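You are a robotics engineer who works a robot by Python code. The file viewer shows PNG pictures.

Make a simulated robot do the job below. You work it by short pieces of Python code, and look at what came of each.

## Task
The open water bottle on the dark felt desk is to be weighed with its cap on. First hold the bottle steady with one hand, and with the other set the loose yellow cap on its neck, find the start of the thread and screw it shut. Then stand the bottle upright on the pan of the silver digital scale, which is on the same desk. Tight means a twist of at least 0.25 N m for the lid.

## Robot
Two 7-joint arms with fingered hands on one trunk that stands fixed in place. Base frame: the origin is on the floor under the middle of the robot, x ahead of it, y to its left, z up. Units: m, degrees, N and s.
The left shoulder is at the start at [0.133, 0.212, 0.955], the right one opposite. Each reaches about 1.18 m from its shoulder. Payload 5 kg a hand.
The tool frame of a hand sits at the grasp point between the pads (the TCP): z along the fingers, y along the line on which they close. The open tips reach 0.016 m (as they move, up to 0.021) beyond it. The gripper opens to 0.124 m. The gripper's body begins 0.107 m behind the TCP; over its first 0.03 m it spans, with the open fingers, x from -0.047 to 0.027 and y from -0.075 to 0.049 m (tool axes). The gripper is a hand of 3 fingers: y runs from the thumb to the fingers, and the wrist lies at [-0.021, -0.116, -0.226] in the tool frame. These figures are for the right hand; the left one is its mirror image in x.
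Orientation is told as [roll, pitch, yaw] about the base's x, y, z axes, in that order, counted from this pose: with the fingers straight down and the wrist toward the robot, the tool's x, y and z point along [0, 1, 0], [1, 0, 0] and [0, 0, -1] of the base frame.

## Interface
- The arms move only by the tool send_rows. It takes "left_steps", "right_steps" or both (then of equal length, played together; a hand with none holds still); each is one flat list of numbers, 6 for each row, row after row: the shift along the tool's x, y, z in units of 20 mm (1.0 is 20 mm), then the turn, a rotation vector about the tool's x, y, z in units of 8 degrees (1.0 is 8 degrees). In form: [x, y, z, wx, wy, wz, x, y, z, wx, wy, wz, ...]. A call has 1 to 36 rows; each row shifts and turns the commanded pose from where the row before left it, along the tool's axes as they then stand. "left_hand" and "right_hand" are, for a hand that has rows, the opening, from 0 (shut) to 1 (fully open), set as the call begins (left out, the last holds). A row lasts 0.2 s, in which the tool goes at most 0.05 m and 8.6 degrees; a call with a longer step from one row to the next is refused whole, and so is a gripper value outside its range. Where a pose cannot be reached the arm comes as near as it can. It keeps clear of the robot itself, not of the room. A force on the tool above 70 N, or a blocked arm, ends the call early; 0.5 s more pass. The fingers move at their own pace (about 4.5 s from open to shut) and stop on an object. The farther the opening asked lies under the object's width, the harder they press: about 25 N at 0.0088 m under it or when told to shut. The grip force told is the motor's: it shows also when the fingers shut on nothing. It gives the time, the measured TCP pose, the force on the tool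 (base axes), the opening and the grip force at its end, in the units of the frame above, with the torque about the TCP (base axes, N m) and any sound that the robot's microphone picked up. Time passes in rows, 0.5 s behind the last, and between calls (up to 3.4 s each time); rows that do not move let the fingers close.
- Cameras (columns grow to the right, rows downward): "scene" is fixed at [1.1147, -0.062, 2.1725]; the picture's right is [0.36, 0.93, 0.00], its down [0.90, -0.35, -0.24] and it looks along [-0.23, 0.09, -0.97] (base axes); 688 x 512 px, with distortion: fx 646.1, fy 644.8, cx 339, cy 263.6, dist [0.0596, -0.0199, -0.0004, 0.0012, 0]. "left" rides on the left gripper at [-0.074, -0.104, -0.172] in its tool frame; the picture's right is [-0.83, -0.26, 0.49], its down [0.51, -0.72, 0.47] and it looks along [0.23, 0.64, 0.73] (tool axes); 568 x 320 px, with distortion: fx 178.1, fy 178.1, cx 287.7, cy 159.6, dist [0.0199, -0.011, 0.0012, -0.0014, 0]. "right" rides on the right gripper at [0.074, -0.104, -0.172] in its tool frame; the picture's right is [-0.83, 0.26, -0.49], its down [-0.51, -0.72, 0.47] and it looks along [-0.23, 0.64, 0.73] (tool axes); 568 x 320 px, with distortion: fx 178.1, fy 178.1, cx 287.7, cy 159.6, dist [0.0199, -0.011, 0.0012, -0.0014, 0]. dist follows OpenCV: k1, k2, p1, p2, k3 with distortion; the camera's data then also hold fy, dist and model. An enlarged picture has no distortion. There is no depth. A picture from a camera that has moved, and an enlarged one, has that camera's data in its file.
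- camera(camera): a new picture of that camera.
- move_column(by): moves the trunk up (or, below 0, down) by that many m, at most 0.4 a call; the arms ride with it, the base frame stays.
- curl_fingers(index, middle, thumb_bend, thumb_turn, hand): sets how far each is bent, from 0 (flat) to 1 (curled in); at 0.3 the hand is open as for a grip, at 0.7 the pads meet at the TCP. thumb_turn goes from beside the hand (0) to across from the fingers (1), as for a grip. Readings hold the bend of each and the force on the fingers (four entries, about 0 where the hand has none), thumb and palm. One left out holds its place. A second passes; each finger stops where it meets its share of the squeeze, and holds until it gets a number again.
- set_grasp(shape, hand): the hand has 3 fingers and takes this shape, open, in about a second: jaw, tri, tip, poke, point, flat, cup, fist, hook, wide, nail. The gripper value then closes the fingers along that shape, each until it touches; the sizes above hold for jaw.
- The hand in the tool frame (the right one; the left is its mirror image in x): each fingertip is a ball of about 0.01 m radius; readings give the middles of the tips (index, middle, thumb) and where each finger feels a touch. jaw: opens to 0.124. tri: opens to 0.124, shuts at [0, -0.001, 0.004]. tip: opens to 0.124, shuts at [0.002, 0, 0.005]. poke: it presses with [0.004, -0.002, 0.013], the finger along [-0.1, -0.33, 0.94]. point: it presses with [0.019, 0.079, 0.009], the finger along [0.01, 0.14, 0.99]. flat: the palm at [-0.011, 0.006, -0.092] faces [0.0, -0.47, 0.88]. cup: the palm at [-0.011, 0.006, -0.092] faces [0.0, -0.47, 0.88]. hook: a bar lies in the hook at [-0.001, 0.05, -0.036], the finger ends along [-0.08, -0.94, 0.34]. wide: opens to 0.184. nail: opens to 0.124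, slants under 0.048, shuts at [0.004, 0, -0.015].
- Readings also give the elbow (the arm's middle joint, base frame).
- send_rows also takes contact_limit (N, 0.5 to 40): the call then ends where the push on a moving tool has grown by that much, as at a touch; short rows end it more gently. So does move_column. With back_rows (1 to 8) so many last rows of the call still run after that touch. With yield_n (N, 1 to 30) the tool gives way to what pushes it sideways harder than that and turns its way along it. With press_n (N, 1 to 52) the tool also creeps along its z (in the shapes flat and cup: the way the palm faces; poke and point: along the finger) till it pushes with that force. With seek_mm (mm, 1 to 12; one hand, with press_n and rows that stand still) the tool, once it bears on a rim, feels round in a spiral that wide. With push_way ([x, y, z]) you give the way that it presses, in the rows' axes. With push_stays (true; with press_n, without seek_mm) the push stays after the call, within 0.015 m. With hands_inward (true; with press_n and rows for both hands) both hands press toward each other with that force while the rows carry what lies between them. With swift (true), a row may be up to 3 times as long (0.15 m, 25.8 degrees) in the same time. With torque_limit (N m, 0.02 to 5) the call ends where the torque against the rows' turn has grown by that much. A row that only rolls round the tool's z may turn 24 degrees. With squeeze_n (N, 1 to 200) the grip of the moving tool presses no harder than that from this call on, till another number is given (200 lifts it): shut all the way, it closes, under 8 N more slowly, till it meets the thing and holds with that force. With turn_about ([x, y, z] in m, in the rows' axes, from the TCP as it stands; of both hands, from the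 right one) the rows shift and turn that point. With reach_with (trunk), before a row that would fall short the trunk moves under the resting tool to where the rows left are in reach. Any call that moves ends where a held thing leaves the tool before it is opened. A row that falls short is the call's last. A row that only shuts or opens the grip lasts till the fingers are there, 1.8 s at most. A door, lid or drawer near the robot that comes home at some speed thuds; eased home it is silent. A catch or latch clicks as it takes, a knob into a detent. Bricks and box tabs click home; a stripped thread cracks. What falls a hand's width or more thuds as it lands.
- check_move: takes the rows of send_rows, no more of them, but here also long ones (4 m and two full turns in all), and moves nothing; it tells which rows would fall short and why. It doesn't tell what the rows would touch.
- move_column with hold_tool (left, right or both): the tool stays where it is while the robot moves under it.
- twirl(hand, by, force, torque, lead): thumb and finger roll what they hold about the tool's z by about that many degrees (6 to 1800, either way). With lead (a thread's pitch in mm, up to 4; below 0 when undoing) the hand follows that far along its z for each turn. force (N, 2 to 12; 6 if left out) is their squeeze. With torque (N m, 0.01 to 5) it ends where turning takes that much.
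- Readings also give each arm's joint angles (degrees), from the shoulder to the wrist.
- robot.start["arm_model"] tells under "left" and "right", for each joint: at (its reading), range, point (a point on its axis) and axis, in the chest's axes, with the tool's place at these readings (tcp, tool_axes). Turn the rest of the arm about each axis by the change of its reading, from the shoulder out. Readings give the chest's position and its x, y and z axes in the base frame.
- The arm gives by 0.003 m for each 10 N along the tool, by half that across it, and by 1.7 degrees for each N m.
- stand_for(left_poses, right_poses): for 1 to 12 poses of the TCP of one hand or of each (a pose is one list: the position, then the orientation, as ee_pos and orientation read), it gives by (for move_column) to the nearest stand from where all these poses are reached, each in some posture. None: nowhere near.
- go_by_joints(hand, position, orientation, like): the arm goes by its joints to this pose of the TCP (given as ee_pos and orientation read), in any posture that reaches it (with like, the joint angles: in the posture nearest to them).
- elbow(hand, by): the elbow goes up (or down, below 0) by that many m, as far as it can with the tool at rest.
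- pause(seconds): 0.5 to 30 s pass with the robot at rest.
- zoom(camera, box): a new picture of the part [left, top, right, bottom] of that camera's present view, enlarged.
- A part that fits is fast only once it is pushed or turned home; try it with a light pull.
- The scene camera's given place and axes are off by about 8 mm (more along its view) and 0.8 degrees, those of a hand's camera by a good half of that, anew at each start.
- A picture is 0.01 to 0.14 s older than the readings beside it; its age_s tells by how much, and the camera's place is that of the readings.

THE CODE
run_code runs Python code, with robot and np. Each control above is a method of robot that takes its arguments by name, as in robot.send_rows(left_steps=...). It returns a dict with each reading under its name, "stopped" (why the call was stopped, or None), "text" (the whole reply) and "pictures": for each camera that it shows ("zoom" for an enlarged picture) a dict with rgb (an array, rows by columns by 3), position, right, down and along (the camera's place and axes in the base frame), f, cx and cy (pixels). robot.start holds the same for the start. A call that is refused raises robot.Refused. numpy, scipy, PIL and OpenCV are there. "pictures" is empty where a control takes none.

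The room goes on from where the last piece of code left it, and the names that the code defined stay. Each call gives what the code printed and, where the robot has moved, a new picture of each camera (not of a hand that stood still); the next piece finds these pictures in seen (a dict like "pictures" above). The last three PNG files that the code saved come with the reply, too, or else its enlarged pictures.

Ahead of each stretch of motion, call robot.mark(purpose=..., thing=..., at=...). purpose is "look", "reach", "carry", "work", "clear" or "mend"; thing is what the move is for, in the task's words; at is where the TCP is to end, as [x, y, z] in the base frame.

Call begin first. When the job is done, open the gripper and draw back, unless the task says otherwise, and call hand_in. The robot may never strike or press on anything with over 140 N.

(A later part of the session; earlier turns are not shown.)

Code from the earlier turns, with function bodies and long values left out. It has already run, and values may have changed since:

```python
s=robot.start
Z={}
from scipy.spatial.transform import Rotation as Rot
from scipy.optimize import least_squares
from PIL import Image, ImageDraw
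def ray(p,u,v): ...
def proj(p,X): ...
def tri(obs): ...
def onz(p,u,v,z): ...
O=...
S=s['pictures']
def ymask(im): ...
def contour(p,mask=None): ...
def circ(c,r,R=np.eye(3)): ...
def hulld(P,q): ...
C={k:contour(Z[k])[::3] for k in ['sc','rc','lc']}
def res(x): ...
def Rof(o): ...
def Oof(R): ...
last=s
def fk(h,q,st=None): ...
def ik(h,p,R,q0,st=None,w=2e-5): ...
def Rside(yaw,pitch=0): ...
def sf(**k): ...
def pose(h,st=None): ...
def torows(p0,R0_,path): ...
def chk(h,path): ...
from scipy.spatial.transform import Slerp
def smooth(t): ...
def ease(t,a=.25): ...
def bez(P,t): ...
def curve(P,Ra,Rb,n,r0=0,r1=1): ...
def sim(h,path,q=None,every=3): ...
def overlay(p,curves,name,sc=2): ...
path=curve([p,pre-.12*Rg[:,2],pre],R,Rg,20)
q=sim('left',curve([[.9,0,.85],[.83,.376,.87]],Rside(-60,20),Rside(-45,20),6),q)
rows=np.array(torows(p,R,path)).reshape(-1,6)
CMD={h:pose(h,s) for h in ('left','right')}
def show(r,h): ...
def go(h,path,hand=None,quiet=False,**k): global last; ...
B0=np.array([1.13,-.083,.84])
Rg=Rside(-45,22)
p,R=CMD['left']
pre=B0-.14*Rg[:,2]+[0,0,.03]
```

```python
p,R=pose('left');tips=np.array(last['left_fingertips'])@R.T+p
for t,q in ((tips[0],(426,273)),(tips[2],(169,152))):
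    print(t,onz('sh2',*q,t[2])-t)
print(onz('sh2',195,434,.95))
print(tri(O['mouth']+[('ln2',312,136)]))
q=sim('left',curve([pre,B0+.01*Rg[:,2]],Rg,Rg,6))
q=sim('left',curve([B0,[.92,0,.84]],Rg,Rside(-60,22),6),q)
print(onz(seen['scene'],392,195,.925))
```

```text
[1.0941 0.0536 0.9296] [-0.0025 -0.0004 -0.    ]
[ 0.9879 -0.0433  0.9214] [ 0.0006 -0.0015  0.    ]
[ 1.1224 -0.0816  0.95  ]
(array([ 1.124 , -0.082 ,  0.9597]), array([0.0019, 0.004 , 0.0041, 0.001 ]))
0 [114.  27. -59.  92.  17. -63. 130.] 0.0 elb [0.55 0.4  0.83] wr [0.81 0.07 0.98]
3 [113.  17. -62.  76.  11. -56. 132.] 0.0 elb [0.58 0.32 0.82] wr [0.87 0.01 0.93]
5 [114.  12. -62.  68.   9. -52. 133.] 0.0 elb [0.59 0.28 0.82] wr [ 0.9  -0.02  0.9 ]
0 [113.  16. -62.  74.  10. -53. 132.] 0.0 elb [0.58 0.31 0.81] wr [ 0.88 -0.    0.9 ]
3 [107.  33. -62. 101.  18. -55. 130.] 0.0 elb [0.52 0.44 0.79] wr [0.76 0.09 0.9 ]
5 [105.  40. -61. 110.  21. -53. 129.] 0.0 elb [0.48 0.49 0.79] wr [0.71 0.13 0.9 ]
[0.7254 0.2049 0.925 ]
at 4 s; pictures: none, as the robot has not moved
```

```python
B0=np.array([1.124,-.0815,.845]);g=B0+.005*Rg[:,2]
p,R=CMD['left']
robot.mark(purpose='reach',thing='water bottle',at=list(g))
r=go('left',curve([p,g-.07*Rg[:,2],g],R,Rg,10),hand=.85,quiet=True)
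print(r['stopped'],r['left_ee_pos'],r['left_ft_force'],r['left_finger forces'])
if not r['stopped'] and max(r['left_finger forces'])<1:
    r=go('left',[CMD['left']]*4,hand=0,squeeze_n=18)
Z['sh3']=robot.zoom(camera='scene',box=[270,370,410,475])['pictures']['zoom']
Z['r3']=robot.zoom(camera='right',box=[195,45,325,120])['pictures']['zoom']
```

```text
None [1.1282, -0.0851, 0.844] [-0.4, -0.3, -0.5] [0.0, 0.0, 0.0, 0.1, 0.0, 0.0]
stopped: None t 10.5
   left_ee_pos: [1.1287, -0.0853, 0.8435]
   left_orientation: [-67.8, 0.2, 44.9]
   left_ft_force: [1.3, -0.4, 0.3]
   left_mean force: [0.35, 0.12, 0.11]
   left_wrist_torque: [-0.02, 0.02, -0.03]
   left_width: 0.0533
   left_grasp_force: 18.0
   left_shape: jaw
   left_bend: [0.54, 0.53, 0.52, 1.0]
   left_finger forces: [10.7, 7.0, 0.0, 0.0, 16.1, 0.0]
   left_fingertips: [[-0.0079, 0.0344, 0.0052], [0.0164, 0.0357, 0.005], [-0.001, -0.0405, 0.0043]]
   left_touch: [[-0.0082, 0.0285, 0.0046], [0.016, 0.0296, 0.0039], [0.0001, -0.032, 0.002]]
   left_joint angles: [113.5, 13.3, -61.9, 70.2, 9.4, -53.0, 132.0]
   left_elbow: [0.5852, 0.2911, 0.8188]
   left joints allow a turn about the tool's z of: [150.0, -120.0]
   trunk travel left (down, up): [-0.151, 0.412]
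   chest position: [0.1183, -0.0008, 0.9688]
at 11 s; pictures: scene, left, 074_zoom.png, 075_zoom.png
```

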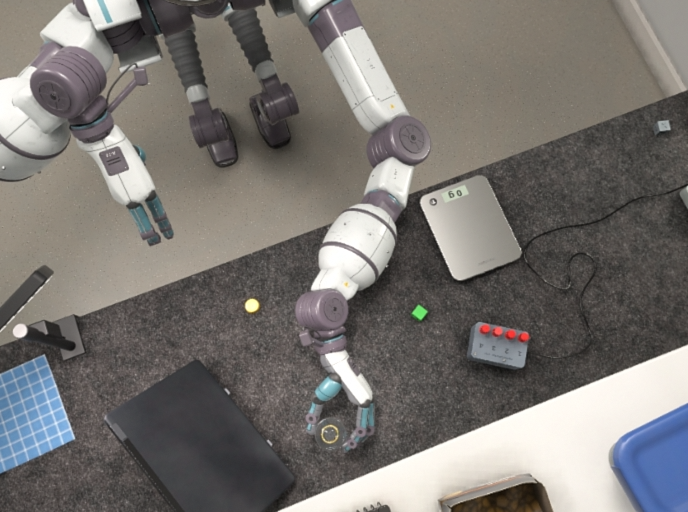

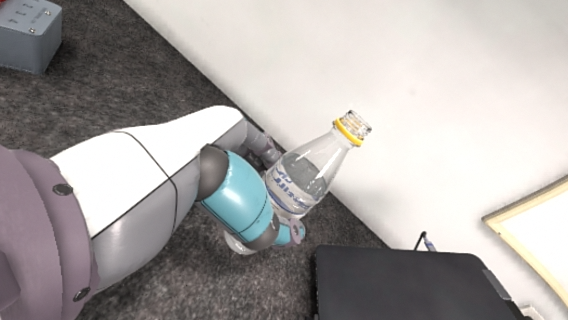

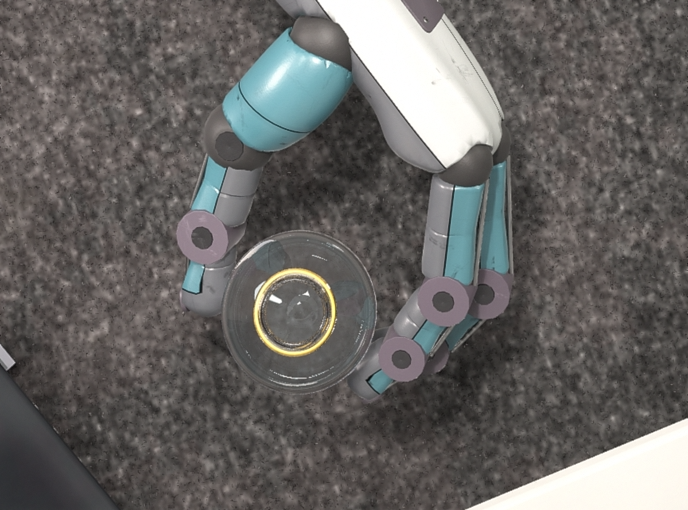

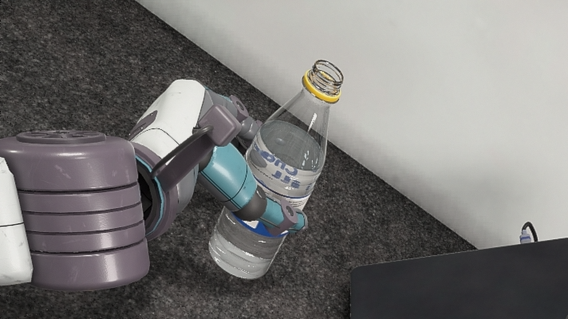

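```python
Z['ln3']=robot.zoom(camera='left',box=[300,98,400,155])['pictures']['zoom']
Rw=Rside(-55,22);W=np.array([.915,-.005,g[2]])
p,R=CMD['left']
path=curve([p,p+[0,0,.05],(p+W)/2+[0,0,.035],W+[0,0,.055],W+[0,0,.008]],R,Rw,18,.1,.9)
robot.mark(purpose='carry',thing='water bottle',at=list(W))
r=go('left',path)
Z['ln4']=robot.zoom(camera='left',box=[300,98,400,155])['pictures']['zoom']
Z['r4']=robot.zoom(camera='right',box=[100,20,280,160])['pictures']['zoom']
```

```text
stopped: None t 14.5
   left_ee_pos: [0.9152, -0.0043, 0.8504]
   left_orientation: [-67.7, 0.0, 35.1]
   left_ft_force: [0.2, 1.4, -3.8]
   left_wrist_torque: [-0.02, -0.03, 0.01]
   left_width: 0.0519
   left_grasp_force: 17.5
   left_shape: jaw
   left_bend: [0.54, 0.53, 0.52, 1.0]
   left_finger forces: [10.7, 6.5, 0.0, 0.1, 16.5, 0.0]
   left_fingertips: [[-0.0079, 0.0344, 0.0052], [0.016, 0.0341, 0.0055], [-0.001, -0.0405, 0.0043]]
   left_touch: [[-0.0083, 0.0268, 0.0036], [0.0156, 0.0282, 0.0038], [0.0004, -0.0321, 0.0026]]
   left_joint angles: [104.2, 37.1, -59.2, 112.1, 16.6, -61.5, 131.6]
   left_elbow: [0.493, 0.4764, 0.7811]
   left joints allow a turn about the tool's z of: [360.0, -100.0]
   trunk travel left (down, up): [-0.151, 0.412]
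   chest position: [0.1183, 0.0003, 0.9696]
at 15 s; pictures: scene, left, 077_zoom.png, 079_zoom.png, 080_zoom.png
```

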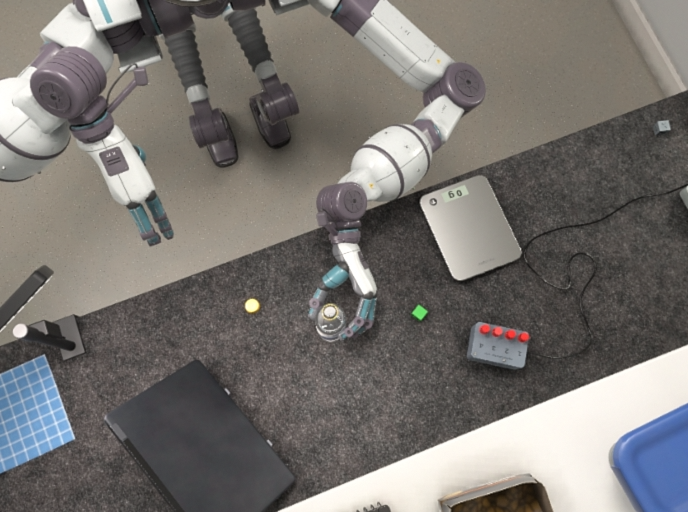

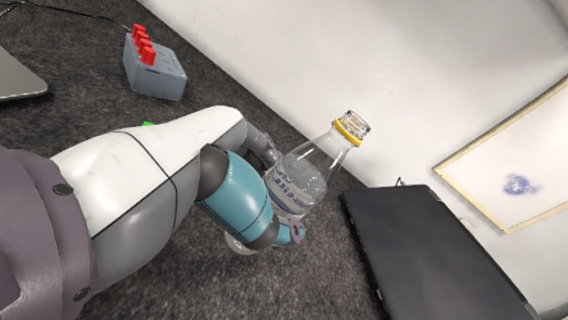

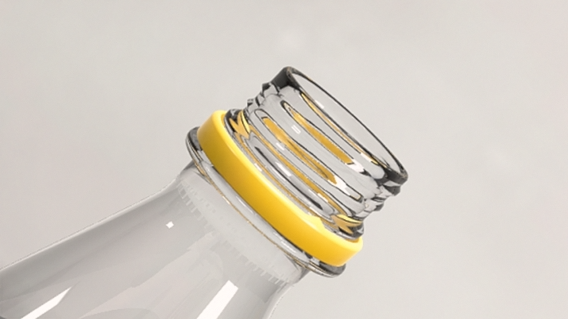

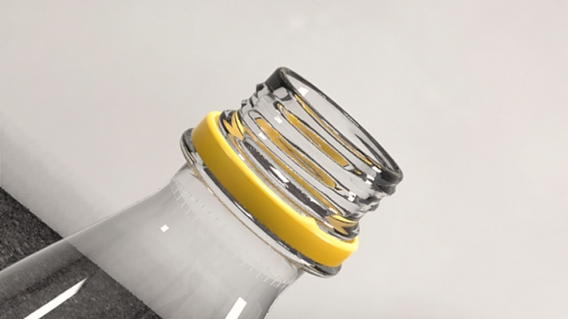

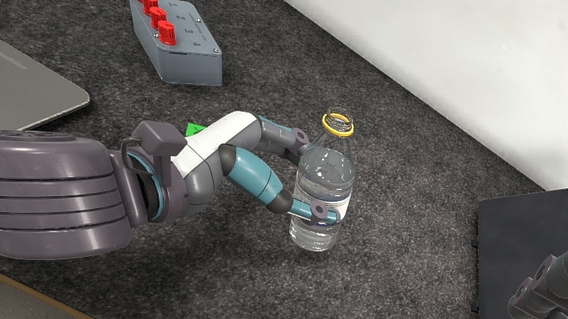

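```python
p,R=CMD['left']
r=go('left',[(p-[0,0,d],R) for d in (.003,.0055,.0075,.0085,.0085,.0085)],contact_limit=8)
Z['ln5']=robot.zoom(camera='left',box=[300,98,400,155])['pictures']['zoom']
u,v=proj(S['right'],[.912,0,.955])[0]
Z['rn5']=robot.zoom(camera='right',box=[int(u-40),int(v-22),int(u+40),int(v+23)])['pictures']['zoom']
Z['sn5']=robot.zoom(camera='scene',box=[295,293,367,347])['pictures']['zoom']
```

```text
stopped: None t 16.1
   left_ee_pos: [0.9158, -0.005, 0.8434]
   left_orientation: [-67.8, -0.1, 35.1]
   left_ft_force: [0.9, -0.4, -1.7]
   left_mean force: [0.84, -0.36, -1.24]
   left_wrist_torque: [0.01, -0.04, 0.03]
   left_width: 0.0519
   left_grasp_force: 18.3
   left_shape: jaw
   left_bend: [0.54, 0.53, 0.52, 1.0]
   left_finger forces: [11.1, 6.7, 0.1, 0.0, 16.6, 0.0]
   left_fingertips: [[-0.0079, 0.0344, 0.0052], [0.016, 0.0341, 0.0055], [-0.001, -0.0405, 0.0043]]
   left_touch: [[-0.0078, 0.0272, 0.0042], [0.0162, 0.0275, 0.0047], [-0.0001, -0.0318, 0.002]]
   left_joint angles: [103.5, 37.1, -59.1, 112.0, 15.9, -61.1, 131.7]
   left_elbow: [0.4918, 0.4775, 0.772]
   left joints allow a turn about the tool's z of: [360.0, -100.0]
   trunk travel left (down, up): [-0.151, 0.412]
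   chest position: [0.1181, 0.0003, 0.9697]
at 16 s; pictures: scene, left, 083_zoom.png, 084_zoom.png, 085_zoom.png
```

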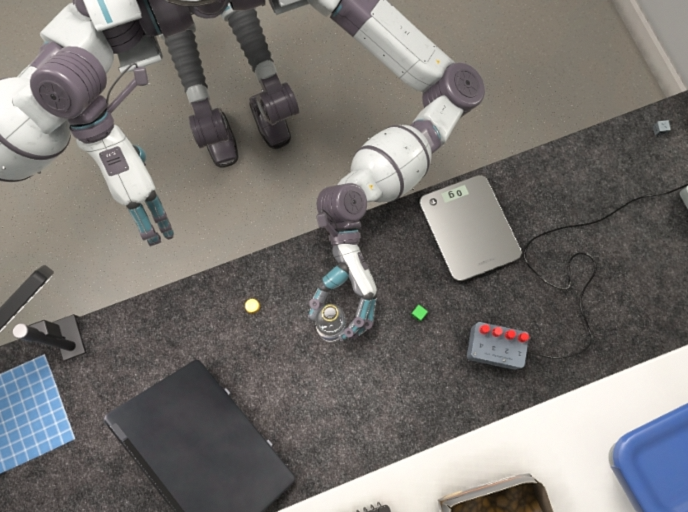

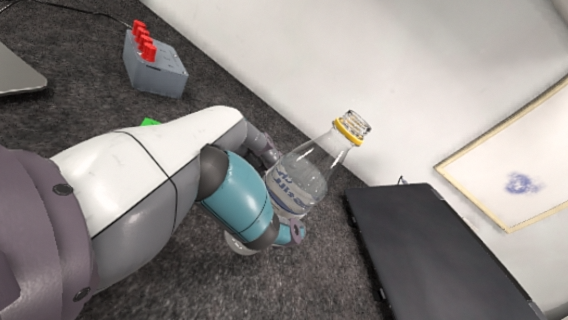

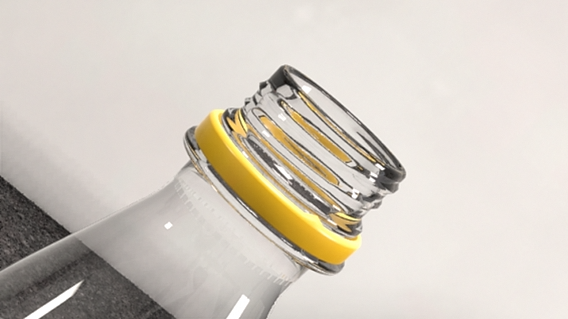

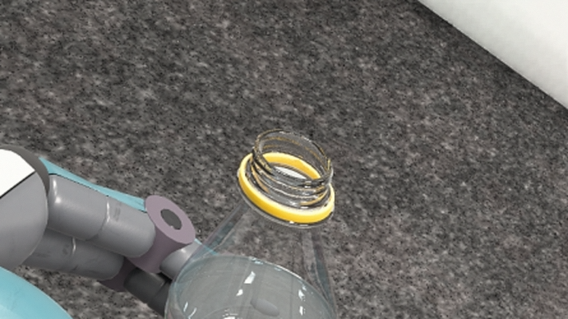

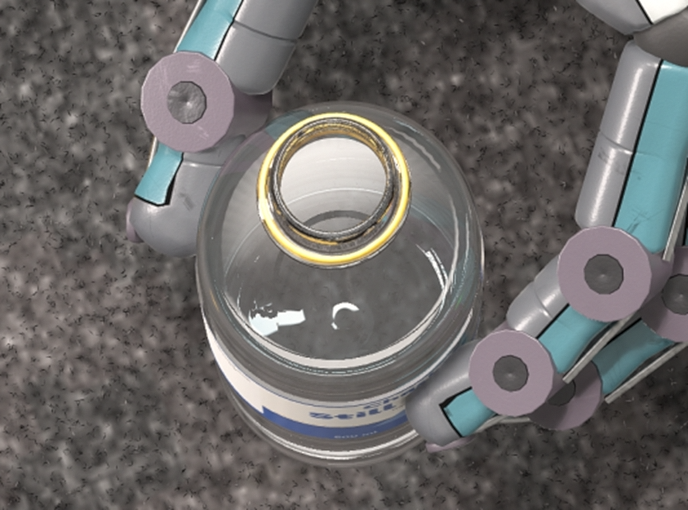

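```python
M,e=tri([('ln5',345,120),('rn5',293,155),('sn5',333,180)]);print(M,e)
cap=np.array([.802,-.149,.765])
base=[(cap+[0,0,.08],Rof([0,0,0])),(cap,Rof([0,0,0])),(cap+[0,0,.22],Rof([0,0,0])),(M+[0,0,.03],Rof([0,0,0])),(M+[0,0,.01],Rof([0,0,0]))]
for sg in (1,-1):
    print(chk('right',base+[(M+[0,0,.01],Rof([0,0,sg*a])) for a in range(10,131,10)])['text'])
q=sim('right',base,every=1)
sim('right',[(M+[0,0,.01],Rof([0,0,a])) for a in range(10,101,10)],q,every=2)
sim('right',[(M+[0,0,.01],Rof([0,0,-a])) for a in range(10,101,10)],q,every=2)
# lamp
print('lamp top', [onz(S['scene'],20,331,z) for z in (1.0,1.1,1.2)],[onz(S['scene'],48,270,z) for z in (1.0,1.1,1.2)])
Z['lamp']=robot.zoom(camera='scene',box=[0,230,200,380])['pictures']['zoom']
Z['lampr']=robot.zoom(camera='right',box=[240,180,440,300])['pictures']['zoom']
```

```text
[ 0.9122 -0.0014  0.9594] [0.0023 0.0017 0.0007]
right hand would fall short: row 10, 11, 12, 13, 14, 15, 16, 17, 18 (row 10: joint 7 at its end (1 is at the shoulder); short by 0.0 m and 5.0 degrees; another posture of the arm reaches the last pose; with reach_with the robot looks for a place from which the rows are in reach)
right fingertips at the last pose, as now bent (base frame): [[0.86, 0.047, 0.965], [0.878, 0.064, 0.964], [0.958, -0.056, 0.967]]
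right hand would fall short: row 17, 18 (row 17: joint 3, 6 at its end (1 is at the shoulder); short by 0.001 m and 9.0 degrees; no clear posture reaches the last pose from here; it does with the tool turned by [23.0, -19.0, 0.0] degrees about the base axes; with reach_with the robot looks for a place from which the rows are in reach)
right fingertips at the last pose, as now bent (base frame): [[0.873, -0.061, 0.965], [0.854, -0.046, 0.964], [0.958, 0.054, 0.967]]
0 [ 123.   46.  -63.  113. -122.   93. -121.] 0.0 elb [ 0.49 -0.53  0.91] wr [ 0.69 -0.17  1.07]
1 [ 117.   47.  -66.  115. -128.   88. -119.] 0.0 elb [ 0.47 -0.54  0.88] wr [ 0.69 -0.17  0.99]
2 [ 134.   42.  -59.  106. -114.  102. -125.] 0.0 elb [ 0.51 -0.51  0.98] wr [ 0.69 -0.17  1.21]
3 [ 138.   21.  -65.   83. -121.   97. -127.] 0.0 elb [ 0.59 -0.36  1.01] wr [ 0.8  -0.02  1.21]
4 [ 136.   22.  -66.   84. -122.   96. -126.] 0.0 elb [ 0.59 -0.36  1.  ] wr [ 0.8  -0.02  1.19]
0 [ 135.   23.  -64.   84. -118.   92. -136.] 0.0 elb [ 0.58 -0.37  0.99] wr [ 0.8  -0.04  1.19]
2 [ 133.   24.  -60.   82. -110.   86. -157.] 0.0 elb [ 0.58 -0.38  0.98] wr [ 0.82 -0.08  1.19]
4 [ 142.   29.  -76.   81.  -90.   72. -172.] 0.025 elb [ 0.56 -0.41  1.04] wr [ 0.83 -0.1   1.19]
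6 [ 143.   31.  -77.   89.  -90.   69. -172.] 0.114 elb [ 0.55 -0.43  1.04] wr [ 0.79 -0.08  1.18]
8 [ 148.   33.  -86.   97.  -90.   59. -172.] 0.203 elb [ 0.54 -0.44  1.07] wr [ 0.75 -0.07  1.16]
9 [ 170.   31. -120.  105.  -92.   27. -172.] 0.245 elb [ 0.48 -0.43  1.2 ] wr [ 0.72 -0.07  1.1 ]
0 [ 137.   20.  -67.   84. -124.  101. -117.] 0.0 elb [ 0.59 -0.35  1.01] wr [ 0.79 -0.    1.19]
2 [ 139.   16.  -69.   80. -128.  111. -101.] 0.0 elb [ 0.6  -0.31  1.02] wr [0.8  0.04 1.19]
4 [ 147.   13.  -82.   73. -118.  115.  -81.] 0.0 elb [ 0.59 -0.29  1.08] wr [0.82 0.07 1.19]
6 [ 156.    8.  -99.   64. -100.  115.  -64.] 0.0 elb [ 0.58 -0.24  1.14] wr [0.85 0.1  1.19]
8 [ 162.   -0. -116.   52.  -80.  115.  -51.] 0.0 elb [ 0.56 -0.18  1.17] wr [0.89 0.11 1.19]
9 [ 164.   -5. -128.   45.  -67.  115.  -47.] 0.0 elb [ 0.55 -0.14  1.18] wr [0.91 0.12 1.19]
lamp top [array([ 0.7485, -0.5369,  1.    ]), array([ 0.7797, -0.4964,  1.1   ]), array([ 0.811 , -0.4559,  1.2   ])] [array([ 0.6562, -0.4616,  1.    ]), array([ 0.6953, -0.4275,  1.1   ]), array([ 0.7344, -0.3934,  1.2   ])]
at 16 s; pictures: scene, 089_zoom.png, 090_zoom.png
```

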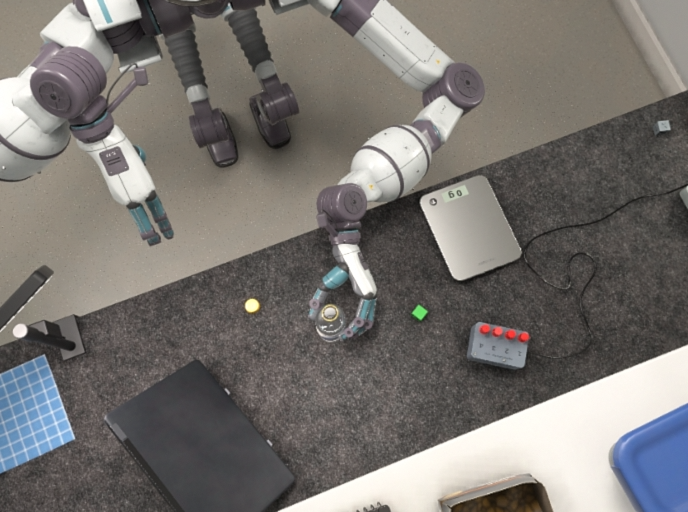

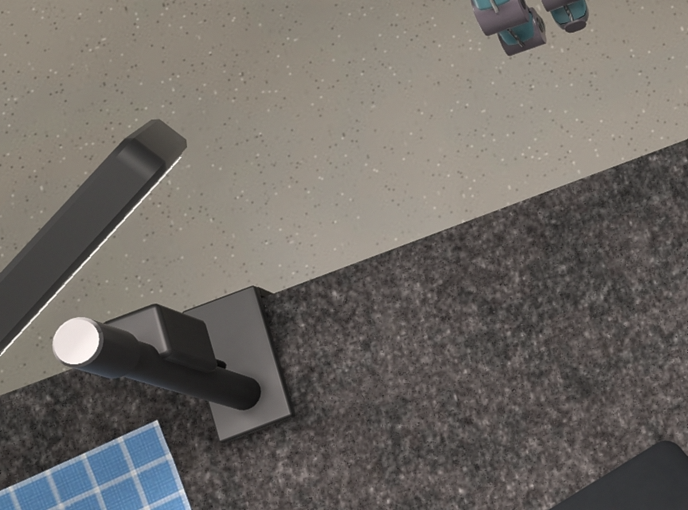

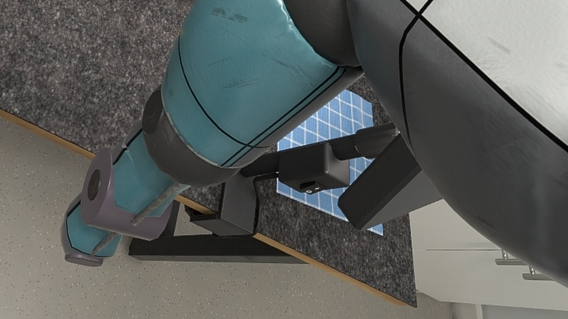

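```python
print(tri([('lamp',160,120),('lampr',362,232)]))
print(tri([('lamp',187,143),('lampr',338,203)]))
print(tri([('lamp',254,287),('lampr',220,221)]))
b=onz('lamp',242,390,.758);print('pole base',b)
for z in (.9,.95,1.0,1.05):print(z,onz('lamp',78,341,z),onz('lamp',125,140,z),onz('lamp',160,170,z),onz('lamp',0,272,z))
Z['lampl']=robot.zoom(camera='left',box=[380,200,568,320])['pictures']['zoom']
Image.fromarray(S['left']['rgb'][0:170,400:568]).resize((672,680),Image.LANCZOS).save('a.png')
Z['lampr2']=robot.zoom(camera='right',box=[330,190,440,290])['pictures']['zoom']
Image.fromarray(Z['lampr2']['rgb']).save('b.png')
```

```text
(array([ 0.638 , -0.4706,  0.9928]), array([0.0061, 0.0061]))
(array([ 0.6536, -0.4624,  0.9809]), array([0.0037, 0.0037]))
(array([ 0.6735, -0.5259,  0.7448]), array([0.0039, 0.0039]))
pole base [ 0.7421 -0.5433  0.758 ]
0.9 [ 0.7175 -0.5764  0.9   ] [ 0.6102 -0.5202  0.9   ] [ 0.6355 -0.5055  0.9   ] [ 0.6613 -0.6089  0.9   ]
0.95 [ 0.7331 -0.5562  0.95  ] [ 0.63   -0.5022  0.95  ] [ 0.6544 -0.4881  0.95  ] [ 0.6791 -0.5874  0.95  ]
1.0 [ 0.7487 -0.5359  1.    ] [ 0.6499 -0.4842  1.    ] [ 0.6732 -0.4707  1.    ] [ 0.6969 -0.5659  1.    ]
1.05 [ 0.7643 -0.5157  1.05  ] [ 0.6697 -0.4662  1.05  ] [ 0.692  -0.4532  1.05  ] [ 0.7147 -0.5444  1.05  ]
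at 16 s; pictures: a.png, b.png
```

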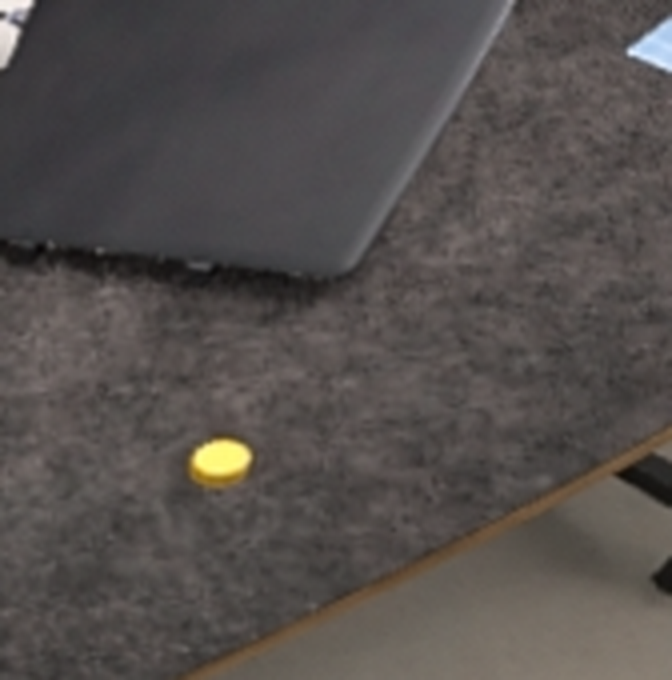

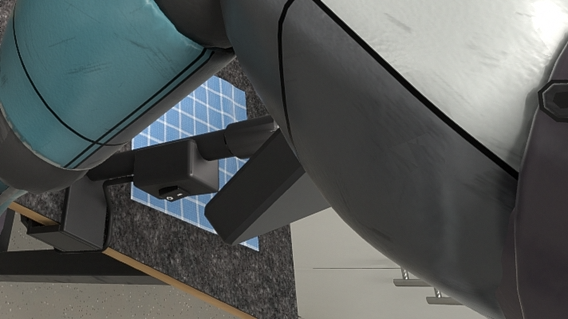

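```python
LP=np.array([a*(1-t)+b*t+np.array([.047,-.082,0])*k for a,b in [(np.array([.638,-.47,.99]),np.array([.68,-.455,1.08])),(np.array([.654,-.462,.975]),np.array([.70,-.445,1.08]))] for t in np.linspace(0,1,5) for k in (0,.5,1)])
def clear(q):
    pts=fk('right',q)[2];e,w=pts[3],pts[5]
    return min(np.linalg.norm(LP-(e+(w-e)*t),axis=1).min()-r for t,r in [(0,.058),(.15,.05),(.3,.05),(.42,.062),(.55,.075),(.68,.077),(.8,.06),(1,.06)])
def clr(path,q=None):
    q=np.array(last['right_joint angles']) if q is None else q;o=[]
    for p,R in path:
        q,e=ik('right',p,R,q);o.append(clear(q))
    print(np.round(o,3));return q
p,R=CMD['right']
for yw in (0,-15):
    Rc=Rof([0,0,yw]);pc=np.array([.802,-.149,.81])+.004*Rc[:,0]
    q=clr(curve([p,pc+[-.03,0,.14],pc],R,Rc,15))
    q=clr(curve([pc,pc+[0,0,.16],M+[-.09,-.06,.07],M+[0,0,.035]],Rc,Rof([0,0,-30]),15),q)
    q=clr([(M+[0,0,.01],Rof([0,0,a])) for a in range(-30,41,10)],q)
```

```text
[0.162 0.153 0.139 0.122 0.105 0.091 0.079 0.069 0.062 0.056 0.054 0.054
 0.056 0.057 0.058]
[0.057 0.056 0.055 0.053 0.047 0.045 0.036 0.032 0.037 0.05  0.065 0.083
 0.097 0.106 0.109]
[0.103 0.088 0.075 0.063 0.055 0.051 0.05  0.051]
[0.162 0.154 0.14  0.123 0.106 0.092 0.081 0.071 0.063 0.059 0.059 0.061
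 0.064 0.066 0.067]
[0.065 0.062 0.059 0.05  0.045 0.04  0.033 0.033 0.041 0.054 0.069 0.085
 0.097 0.106 0.108]
[0.102 0.087 0.074 0.063 0.055 0.05  0.048 0.05 ]
at 16 s; pictures: none, as the robot has not moved
```

```python
Rc=Rof([0,0,-10]);pc=np.array([.802,-.149,.80])+.004*Rc[:,0]
p,R=CMD['right'];print(p,pose('right')[0])
robot.mark(purpose='reach',thing='yellow cap',at=list(pc))
r=go('right',curve([p,pc+[-.03,0,.14],pc],R,Rc,16),hand=.42)
def zat(cam,X,w,key=None):
    P=robot.camera(camera=cam)['pictures'][cam];u,v=proj(P,X)[0];H,Wd=P['rgb'].shape[:2];h=w*H/Wd
    u=np.clip(u,w/2,Wd-w/2);v=np.clip(v,h/2,H-h/2)
    z=robot.zoom(camera=cam,box=[int(u-w/2),int(v-h/2),int(u+w/2),int(v+h/2)])['pictures']['zoom']
    if key:Z[key]=z
    return z
zat('right',[.802,-.149,.755],96,'rc2');zat('right',M,96,'rn6');zat('scene',[.65,-.42,1.0],260,'lamp2')
```

```text
[ 0.6243 -0.2337  1.095 ] [ 0.6245 -0.2337  1.0948]
stopped: None t 19.9
   right_ee_pos: [0.8029, -0.1444, 0.7984]
   right_orientation: [-0.2, 0.0, -9.8]
   right_ft_force: [0.0, -1.2, -0.1]
   right_wrist_torque: [-0.02, -0.03, -0.04]
   right_width: 0.0512
   right_grasp_force: 0.0
   right_shape: jaw
   right_bend: [0.53, 0.53, 0.54, 1.0]
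   right_finger forces: [0.0, 0.0, 0.0, 0.0, 0.0, 0.1]
   right_fingertips: [[0.008, 0.0346, 0.0049], [-0.0145, 0.035, 0.0051], [-0.0001, -0.0368, 0.0042]]
   right_joint angles: [129.0, 46.2, -76.7, 114.1, -124.0, 91.4, -106.4]
   right_elbow: [0.4899, -0.5324, 0.9409]
   right joints allow a turn about the tool's z of: [290.0, -50.0]
   trunk travel left (down, up): [-0.151, 0.412]
   chest position: [0.1179, 0.0002, 0.9701]
at 20 s; pictures: scene, right, 096_zoom.png, 098_zoom.png, 100_zoom.png
```

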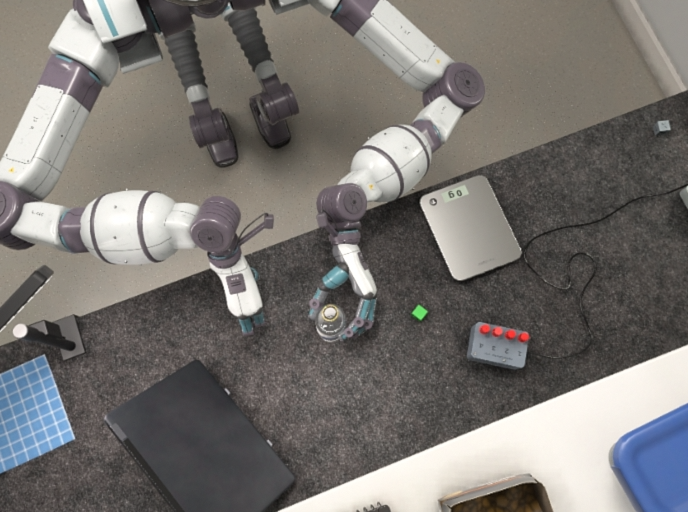

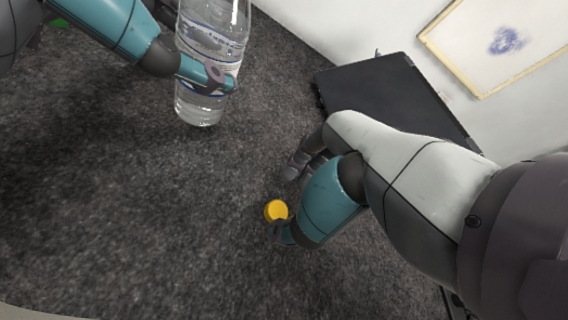

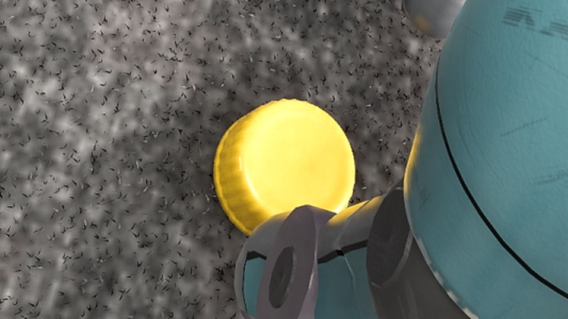

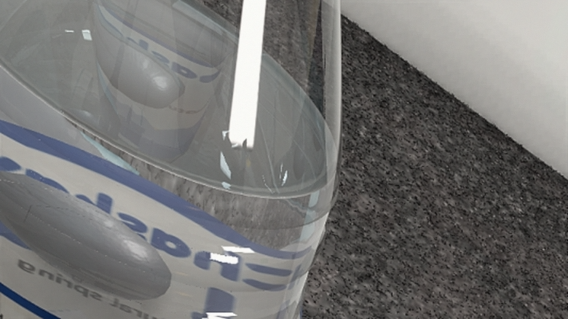

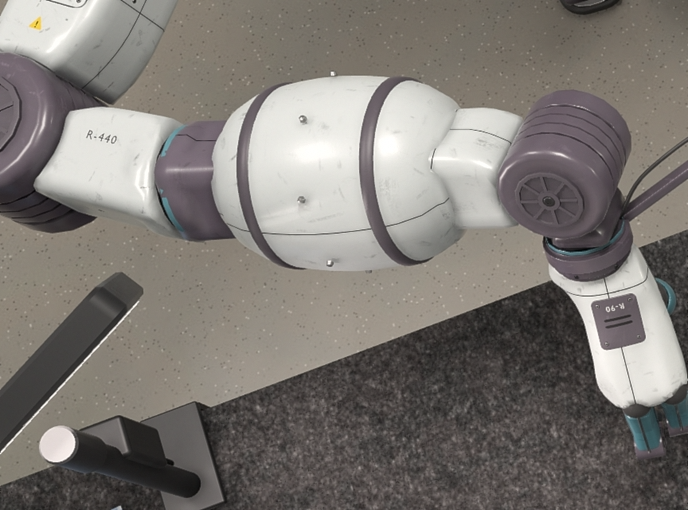

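```python
p,R=pose('right');tips=np.array(last['right_fingertips'])@R.T+p
z=zat('right',p+[0.005,0,-.01],190,'rt');z2=zat('scene',p,90,'st')
def ball(P,c,r):
    d=c-P['position'];d/=np.linalg.norm(d);a=np.cross(d,[0,1,.1]);a/=np.linalg.norm(a);return circ(c,r,np.stack([a,np.cross(d,a),d],1))[::2]
for k in ('rt','st'):
    overlay(Z[k],[ball(Z[k],t,.0095) for t in tips]+[circ([.802,-.149,.759],.0145)[::2],circ([.802,-.149,.746],.0158)[::2]],k+'.png')
print(tips)
print(tri(O['captop']+[('rc2',301,161)]))
```

```text
[[ 0.8384 -0.1424  0.7935]
 [ 0.8349 -0.1647  0.7934]
 [ 0.7666 -0.1382  0.7942]]
(array([ 0.8018, -0.1494,  0.7593]), array([0.001 , 0.0015, 0.0019, 0.0014]))
at 20 s; pictures: rt.png, st.png
```

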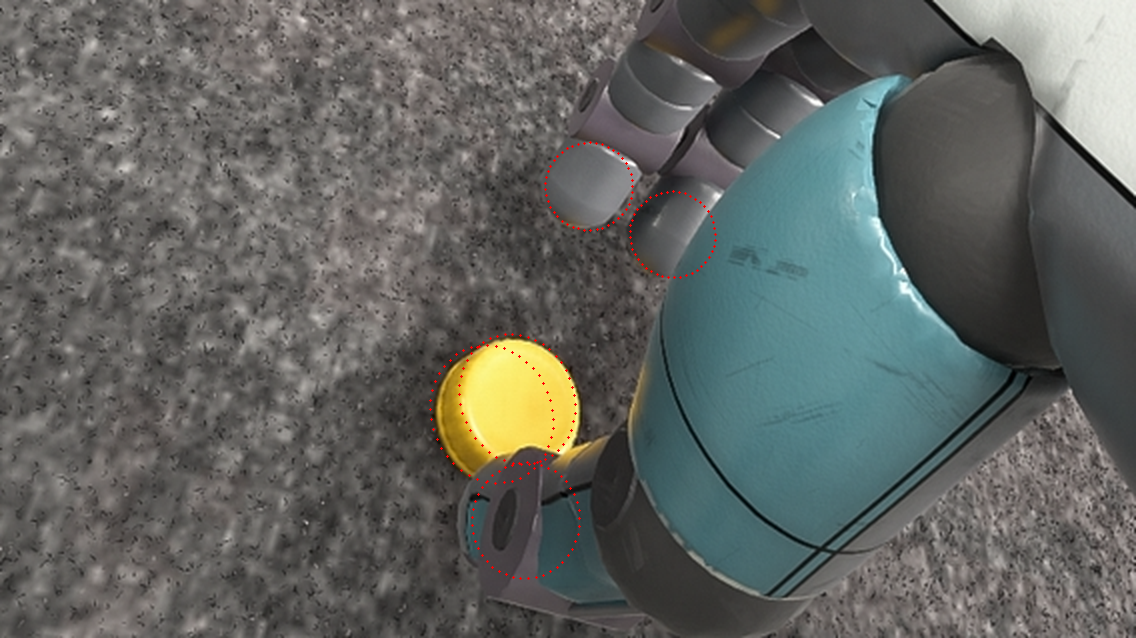

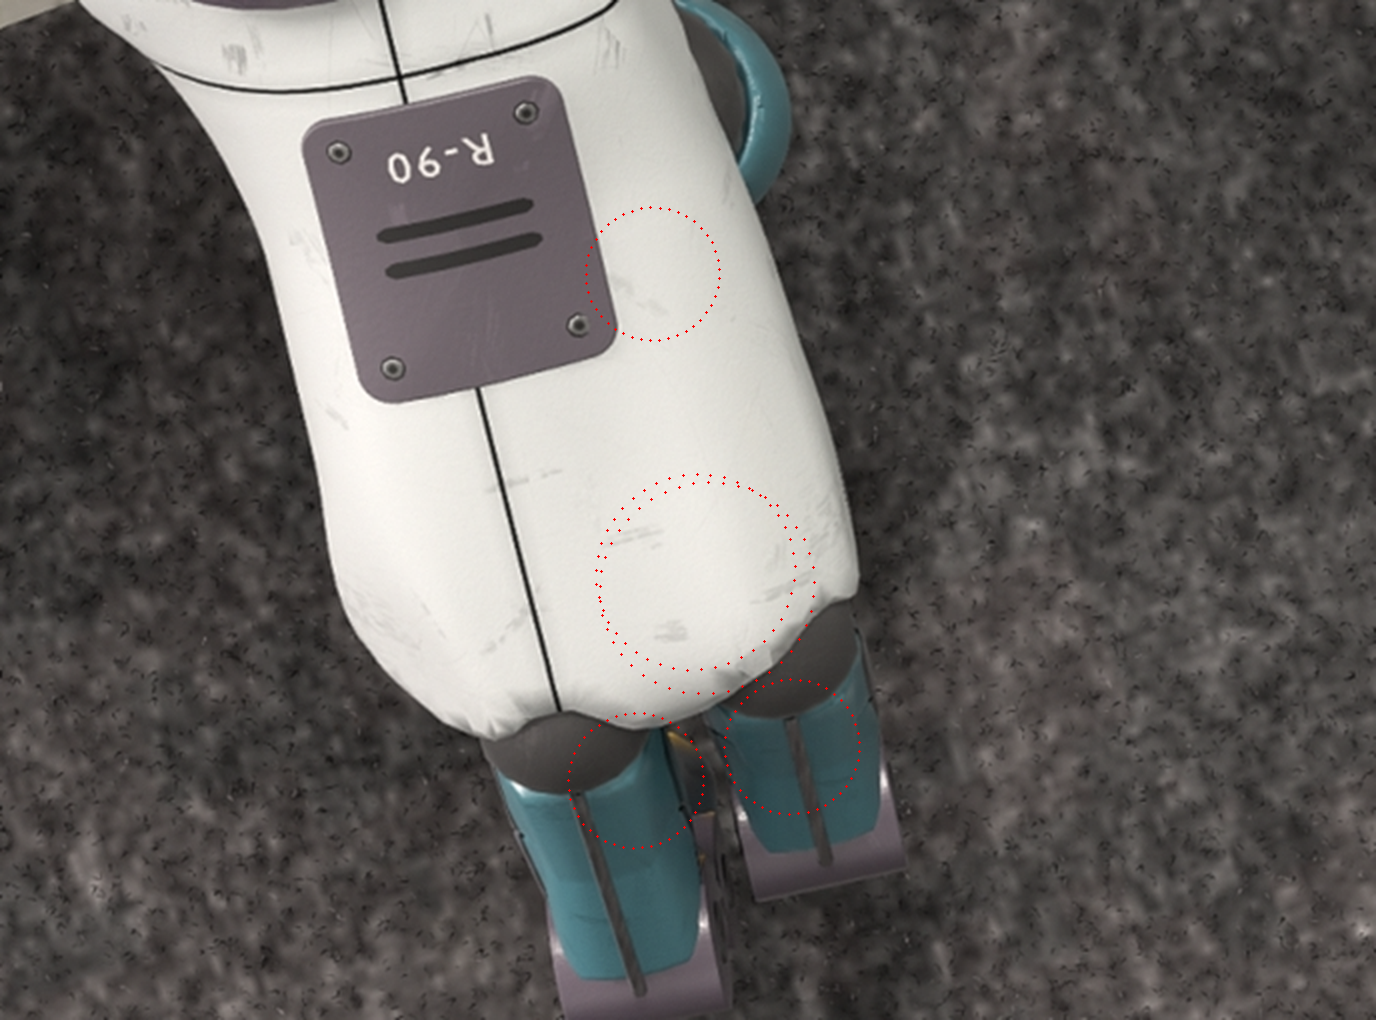

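```python
def corr(P,x):
    A=np.stack([P['right'],P['down'],P['along']],1);A2=A@Rot.from_rotvec(x[3:6]).as_matrix()
    Q=dict(P);Q['position']=P['position']+A@x[:3];Q['right'],Q['down'],Q['along']=A2.T;return Q
OB={'cap':O['captop']+[('rc2',301,161)],'m0':O['mouth']+[('ln2',312,136)],'m1':[('ln5',345,120),('rn5',293,155),('sn5',333,180)],'T':O['T'],'dA':O['dispA']}
KN=[('sh2',426,273,np.array([1.0941,.0536,.9296])),('sh2',169,152,np.array([.9879,-.0433,.9214])),('rt',293,93,tips[0]),('rt',335,117,tips[1])]
ci={'s':0,'r':1,'l':2}
def BA():
    names=list(OB)
    def f(x):
        out=[x[0:3]/.006,x[3:6]/.009,x[6:9]/.003,x[9:12]/.005,x[12:15]/.003,x[15:18]/.005]
        def rr(k,u,v,X,sg):
            o,d=ray(corr(Z[k],x[6*ci[k[0]]:][:6]),u,v);dist=np.linalg.norm(X-o)
            return np.cross(d,X-o)/(sg+(0 if k[0]=='s' else .0012*dist))
        for i,n in enumerate(names):
            for k,u,v in OB[n]:out.append(rr(k,u,v,x[18+3*i:21+3*i],.0005))
        for k,u,v,X in KN:out.append(rr(k,u,v,X,.0012 if k[0]=='s' else .0005))
        return np.concatenate(out)
    r=least_squares(f,np.r_[np.zeros(18),np.concatenate([tri(OB[n])[0] for n in names])],x_scale=1e-3)
    sd=np.sqrt(np.diag(np.linalg.inv(r.jac.T@r.jac)))
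    print(r.x[:18].reshape(3,6),r.cost)
    for i,n in enumerate(names):print(n,r.x[18+3*i:21+3*i],sd[18+3*i:21+3*i])
    return r.x[:18].reshape(3,6),{n:r.x[18+3*i:21+3*i] for i,n in enumerate(names)}
CX,PT=BA()
def ZC(k):return corr(Z[k],CX[ci[k[0]]])
c=contour(Z['rc2']);c=c[(c[:,1]<200)|((c[:,0]<240))];c=c[c[:,0]<360][::3]
def capmodel(c,x,R=np.eye(3)):
    rb,rt,h,f=x;z=R[:,2]
    return np.vstack([circ(c-h*z,rb,R),circ(c-f*z,rt,R),circ(c-.3*f*z,rt-.3*f,R),circ(c,rt-f,R)])
C['rc2']=c
def res(x):
    out=[]
    for i,k in enumerate(C):
        P=ZC(k);c=PT['cap']+P['right']*x[4+2*i]+P['down']*x[5+2*i]
        out.append(hulld(proj(P,capmodel(c,x[:4])),C[k]))
    return np.concatenate(out)
r=least_squares(res,[.016,.015,.013,.001]+[0]*8,x_scale=1e-3,loss='soft_l1');print(r.x*1000,np.std(r.fun));CAPD=r.x[:4]
```

```text
[[ 0.0024  0.0022 -0.013   0.0034 -0.0009  0.0045]
 [ 0.0001  0.0008 -0.0013  0.0056 -0.     -0.0017]
 [ 0.0012  0.0015  0.0005  0.0052  0.0021  0.0024]] 7.136793123221757
cap [ 0.7999 -0.1484  0.7634] [0.001  0.001  0.0019]
m0 [ 1.1232 -0.0825  0.9616] [0.001  0.0008 0.0014]
m1 [ 0.9113 -0.001   0.9608] [0.0009 0.0008 0.0014]
T [0.7239 0.3249 0.7683] [0.0012 0.0017 0.003 ]
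dA [0.7356 0.3502 0.7664] [0.0013 0.0017 0.003 ]
[15.8072 15.5005 13.3954  4.2512 -0.042  -0.6633  0.661   0.0288  0.3093
 -1.1597  0.8408  0.1661] 0.6130464786103861
at 20 s; pictures: none, as the robot has not moved
```

```python
gc=np.array([.8003,-.1486,.7635])+.0035*Rc[:,0]
robot.mark(purpose='reach',thing='yellow cap',at=list(gc))
zs=[.795,.79,.785,.78,.775,.771,.768,.766,.7648,.7636,.7624,.7612,.760]
p,R=CMD['right']
path=[(np.r_[p[:2]+(gc[:2]-p[:2])*min(1,(i+1)/3),z],Rc) for i,z in enumerate(zs)]
r=go('right',path,hand=.33,contact_limit=2.5)
zat('right',[.80,-.149,.76],130,'rc3');
```

```text
stopped: stopped in row 10 (right hand): the force on the tool changed by as much as was asked; the commanded pose now lies on the row's line, as far along as the tool got t 22.3
   right_ee_pos: [0.8009, -0.1454, 0.7657]
   right_orientation: [-0.2, 0.0, -9.8]
   right_ft_force: [0.0, 0.7, -0.6]
   right_wrist_torque: [0.0, -0.01, 0.03]
   right_width: 0.041
   right_grasp_force: 0.1
   right_shape: jaw
   right_bend: [0.57, 0.57, 0.57, 1.0]
   right_finger forces: [0.0, 0.1, 0.0, 0.0, 0.1, 0.0]
   right_fingertips: [[0.0082, 0.0295, 0.0055], [-0.0155, 0.0318, 0.0052], [-0.0003, -0.0314, 0.0041]]
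   right_joint angles: [126.6, 46.7, -77.8, 115.0, -126.5, 89.8, -105.2]
   right_elbow: [0.4875, -0.536, 0.9243]
   right joints allow a turn about the tool's z of: [300.0, -50.0]
   trunk travel left (down, up): [-0.151, 0.412]
   chest position: [0.1178, 0.0003, 0.9701]
   stopped in row 10 (right hand): the force on the tool changed by as much as was asked; the commanded pose now lies on the row's line, as far along as the tool got
at 22 s; pictures: scene, right, 108_zoom.png
```

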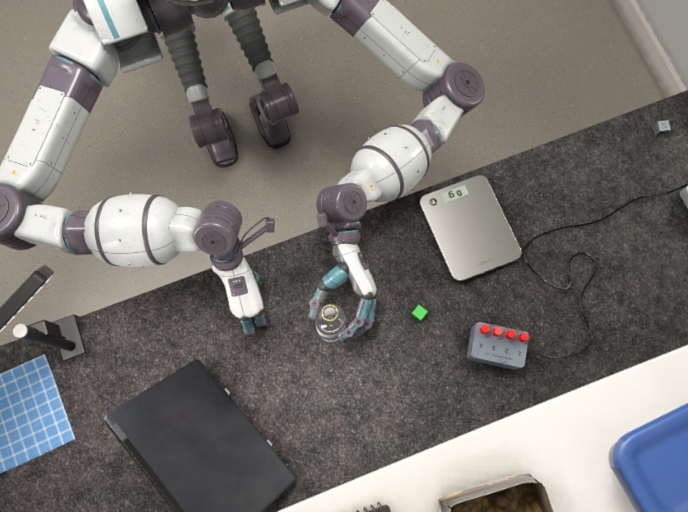

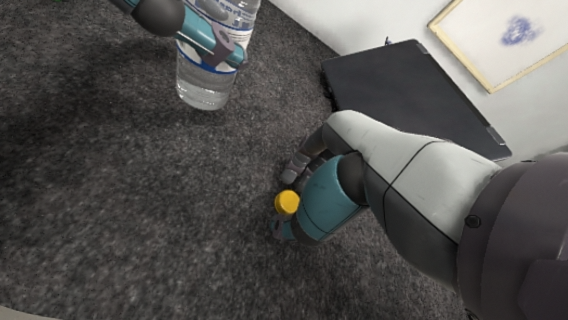

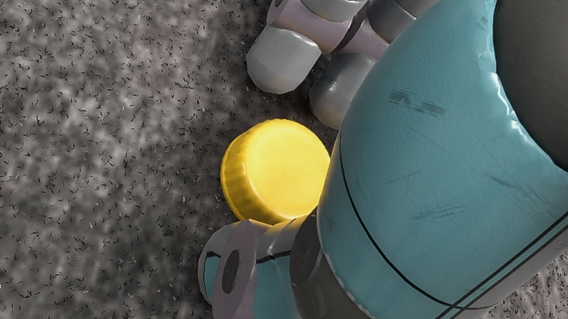

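```python
CMD['right']=(np.array([gc[0],gc[1],.7657]),Rc)
r=go('right',[CMD['right']]*3,hand=0,squeeze_n=12)
zat('right',[.80,-.149,.76],130,'rc4');
```

```text
stopped: None t 24.1
   right_ee_pos: [0.801, -0.1454, 0.7657]
   right_orientation: [-0.2, 0.0, -9.8]
   right_ft_force: [-0.1, 1.1, 1.2]
   right_mean force: [-0.01, 0.21, 0.52]
   right_wrist_torque: [-0.01, 0.02, 0.01]
   right_width: 0.0221
   right_grasp_force: 8.8
   right_shape: jaw
   right_bend: [0.64, 0.62, 0.63, 1.0]
   right_finger forces: [3.6, 4.6, 0.0, 0.0, 8.7, 0.1]
   right_fingertips: [[0.0079, 0.0193, 0.0035], [-0.0164, 0.0223, 0.0054], [0.0014, -0.0224, 0.0041]]
   right_touch: [[0.0033, 0.0128, 0.0052], [-0.0127, 0.0152, 0.0053], [-0.0007, -0.015, 0.0044]]
   right_joint angles: [126.6, 46.7, -77.8, 115.0, -126.6, 89.8, -105.2]
   right_elbow: [0.4875, -0.536, 0.9243]
   right joints allow a turn about the tool's z of: [300.0, -50.0]
   trunk travel left (down, up): [-0.151, 0.412]
   chest position: [0.1179, 0.0003, 0.9701]
at 24 s; pictures: scene, right, 112_zoom.png
```

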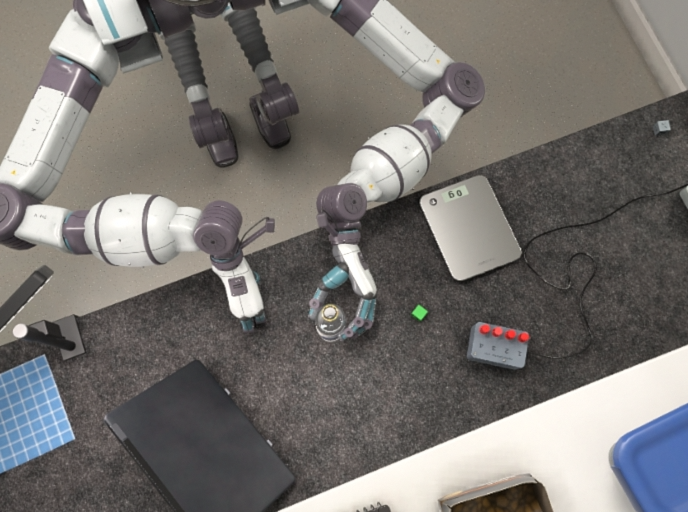

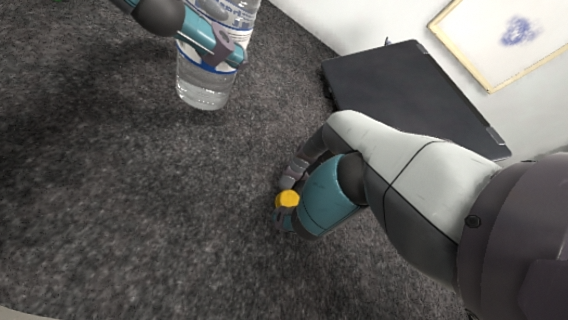

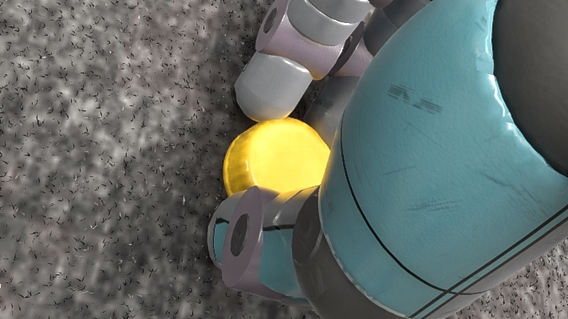

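```python
M=np.array([.9113,-.001,.961]);co=np.array([-.0037,0,0])
Rp=Rof([0,0,-45]);hov=M+[0,0,.029]-Rp@co
p,R=CMD['right']
path=curve([p,p+[0,0,.12],[.775,-.125,1.03],hov+[-.04,-.005,.045],hov],R,Rp,18,.15,.95)
q=clr(path);sim('right',path)
print(np.array([[np.linalg.norm(P[:2]-M[:2]),P[2]-.016-M[2]] for P,Q in path]).T)
lc=Z['ln5']['position'];lw=fk('left',last['left_joint angles'])[2][5];print(lc,lw)
print([round(min(np.linalg.norm(P+Q@np.array(t)-lc) for t in ([.074,-.104,-.172],[0,-.06,-.06],[0,-.04,-.01],[-.02,-.09,-.17])),3) for P,Q in path])
print([round(np.linalg.norm(P+Q@np.array([.074,-.104,-.172])-lw),3) for P,Q in path])
print(chk('right',path)['text'])
```

```text
[0.063 0.061 0.058 0.056 0.058 0.057 0.058 0.053 0.052 0.055 0.064 0.077
 0.094 0.111 0.123 0.129 0.132 0.132]
0 [ 127.   47.  -78.  115. -126.   90. -105.] 0.0 elb [ 0.48 -0.54  0.93] wr [ 0.68 -0.15  1.  ]
3 [ 131.   46.  -75.  114. -122.   94. -106.] 0.0 elb [ 0.49 -0.53  0.95] wr [ 0.68 -0.14  1.06]
6 [ 139.   39.  -73.  108. -117.  104. -102.] 0.0 elb [ 0.52 -0.49  1.01] wr [ 0.69 -0.1   1.15]
9 [ 144.   30.  -73.   98. -116.  112.  -96.] 0.0 elb [ 0.55 -0.42  1.05] wr [ 0.72 -0.04  1.22]
12 [ 147.   20.  -76.   83. -118.  115.  -91.] 0.0 elb [ 0.58 -0.34  1.08] wr [0.77 0.03 1.24]
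15 [ 147.   14.  -78.   74. -120.  115.  -87.] 0.0 elb [ 0.59 -0.29  1.08] wr [0.81 0.07 1.22]
17 [ 147.   13.  -79.   73. -120.  114.  -87.] 0.0 elb [ 0.59 -0.29  1.08] wr [0.82 0.07 1.22]
[[ 0.1816  0.1815  0.1813  0.1803  0.1771  0.171   0.1615  0.1485  0.1321
   0.1127  0.0911  0.0683  0.0456  0.0252  0.0111  0.0033  0.0027  0.0037]
 [-0.2073 -0.1954 -0.1752 -0.147  -0.1126 -0.0792 -0.049  -0.0226 -0.0008
   0.016   0.0275  0.0337  0.0346  0.0308  0.0245  0.0186  0.0145  0.013 ]]
[0.7545 0.0445 0.9765] [0.6965 0.1066 0.9109]
[np.float64(0.113), np.float64(0.11), np.float64(0.107), np.float64(0.107), np.float64(0.114), np.float64(0.126), np.float64(0.141), np.float64(0.136), np.float64(0.124), np.float64(0.112), np.float64(0.105), np.float64(0.103), np.float64(0.107), np.float64(0.115), np.float64(0.124), np.float64(0.13), np.float64(0.133), np.float64(0.134)]
[np.float64(0.164), np.float64(0.167), np.float64(0.172), np.float64(0.182), np.float64(0.196), np.float64(0.212), np.float64(0.228), np.float64(0.244), np.float64(0.26), np.float64(0.273), np.float64(0.286), np.float64(0.297), np.float64(0.306), np.float64(0.314), np.float64(0.318), np.float64(0.32), np.float64(0.32), np.float64(0.319)]
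every row is in reach
right fingertips at the last pose, as now bent (base frame): [[0.934, -0.006, 0.987], [0.918, -0.026, 0.986], [0.899, 0.017, 0.987]]
at 24 s; pictures: scene
```

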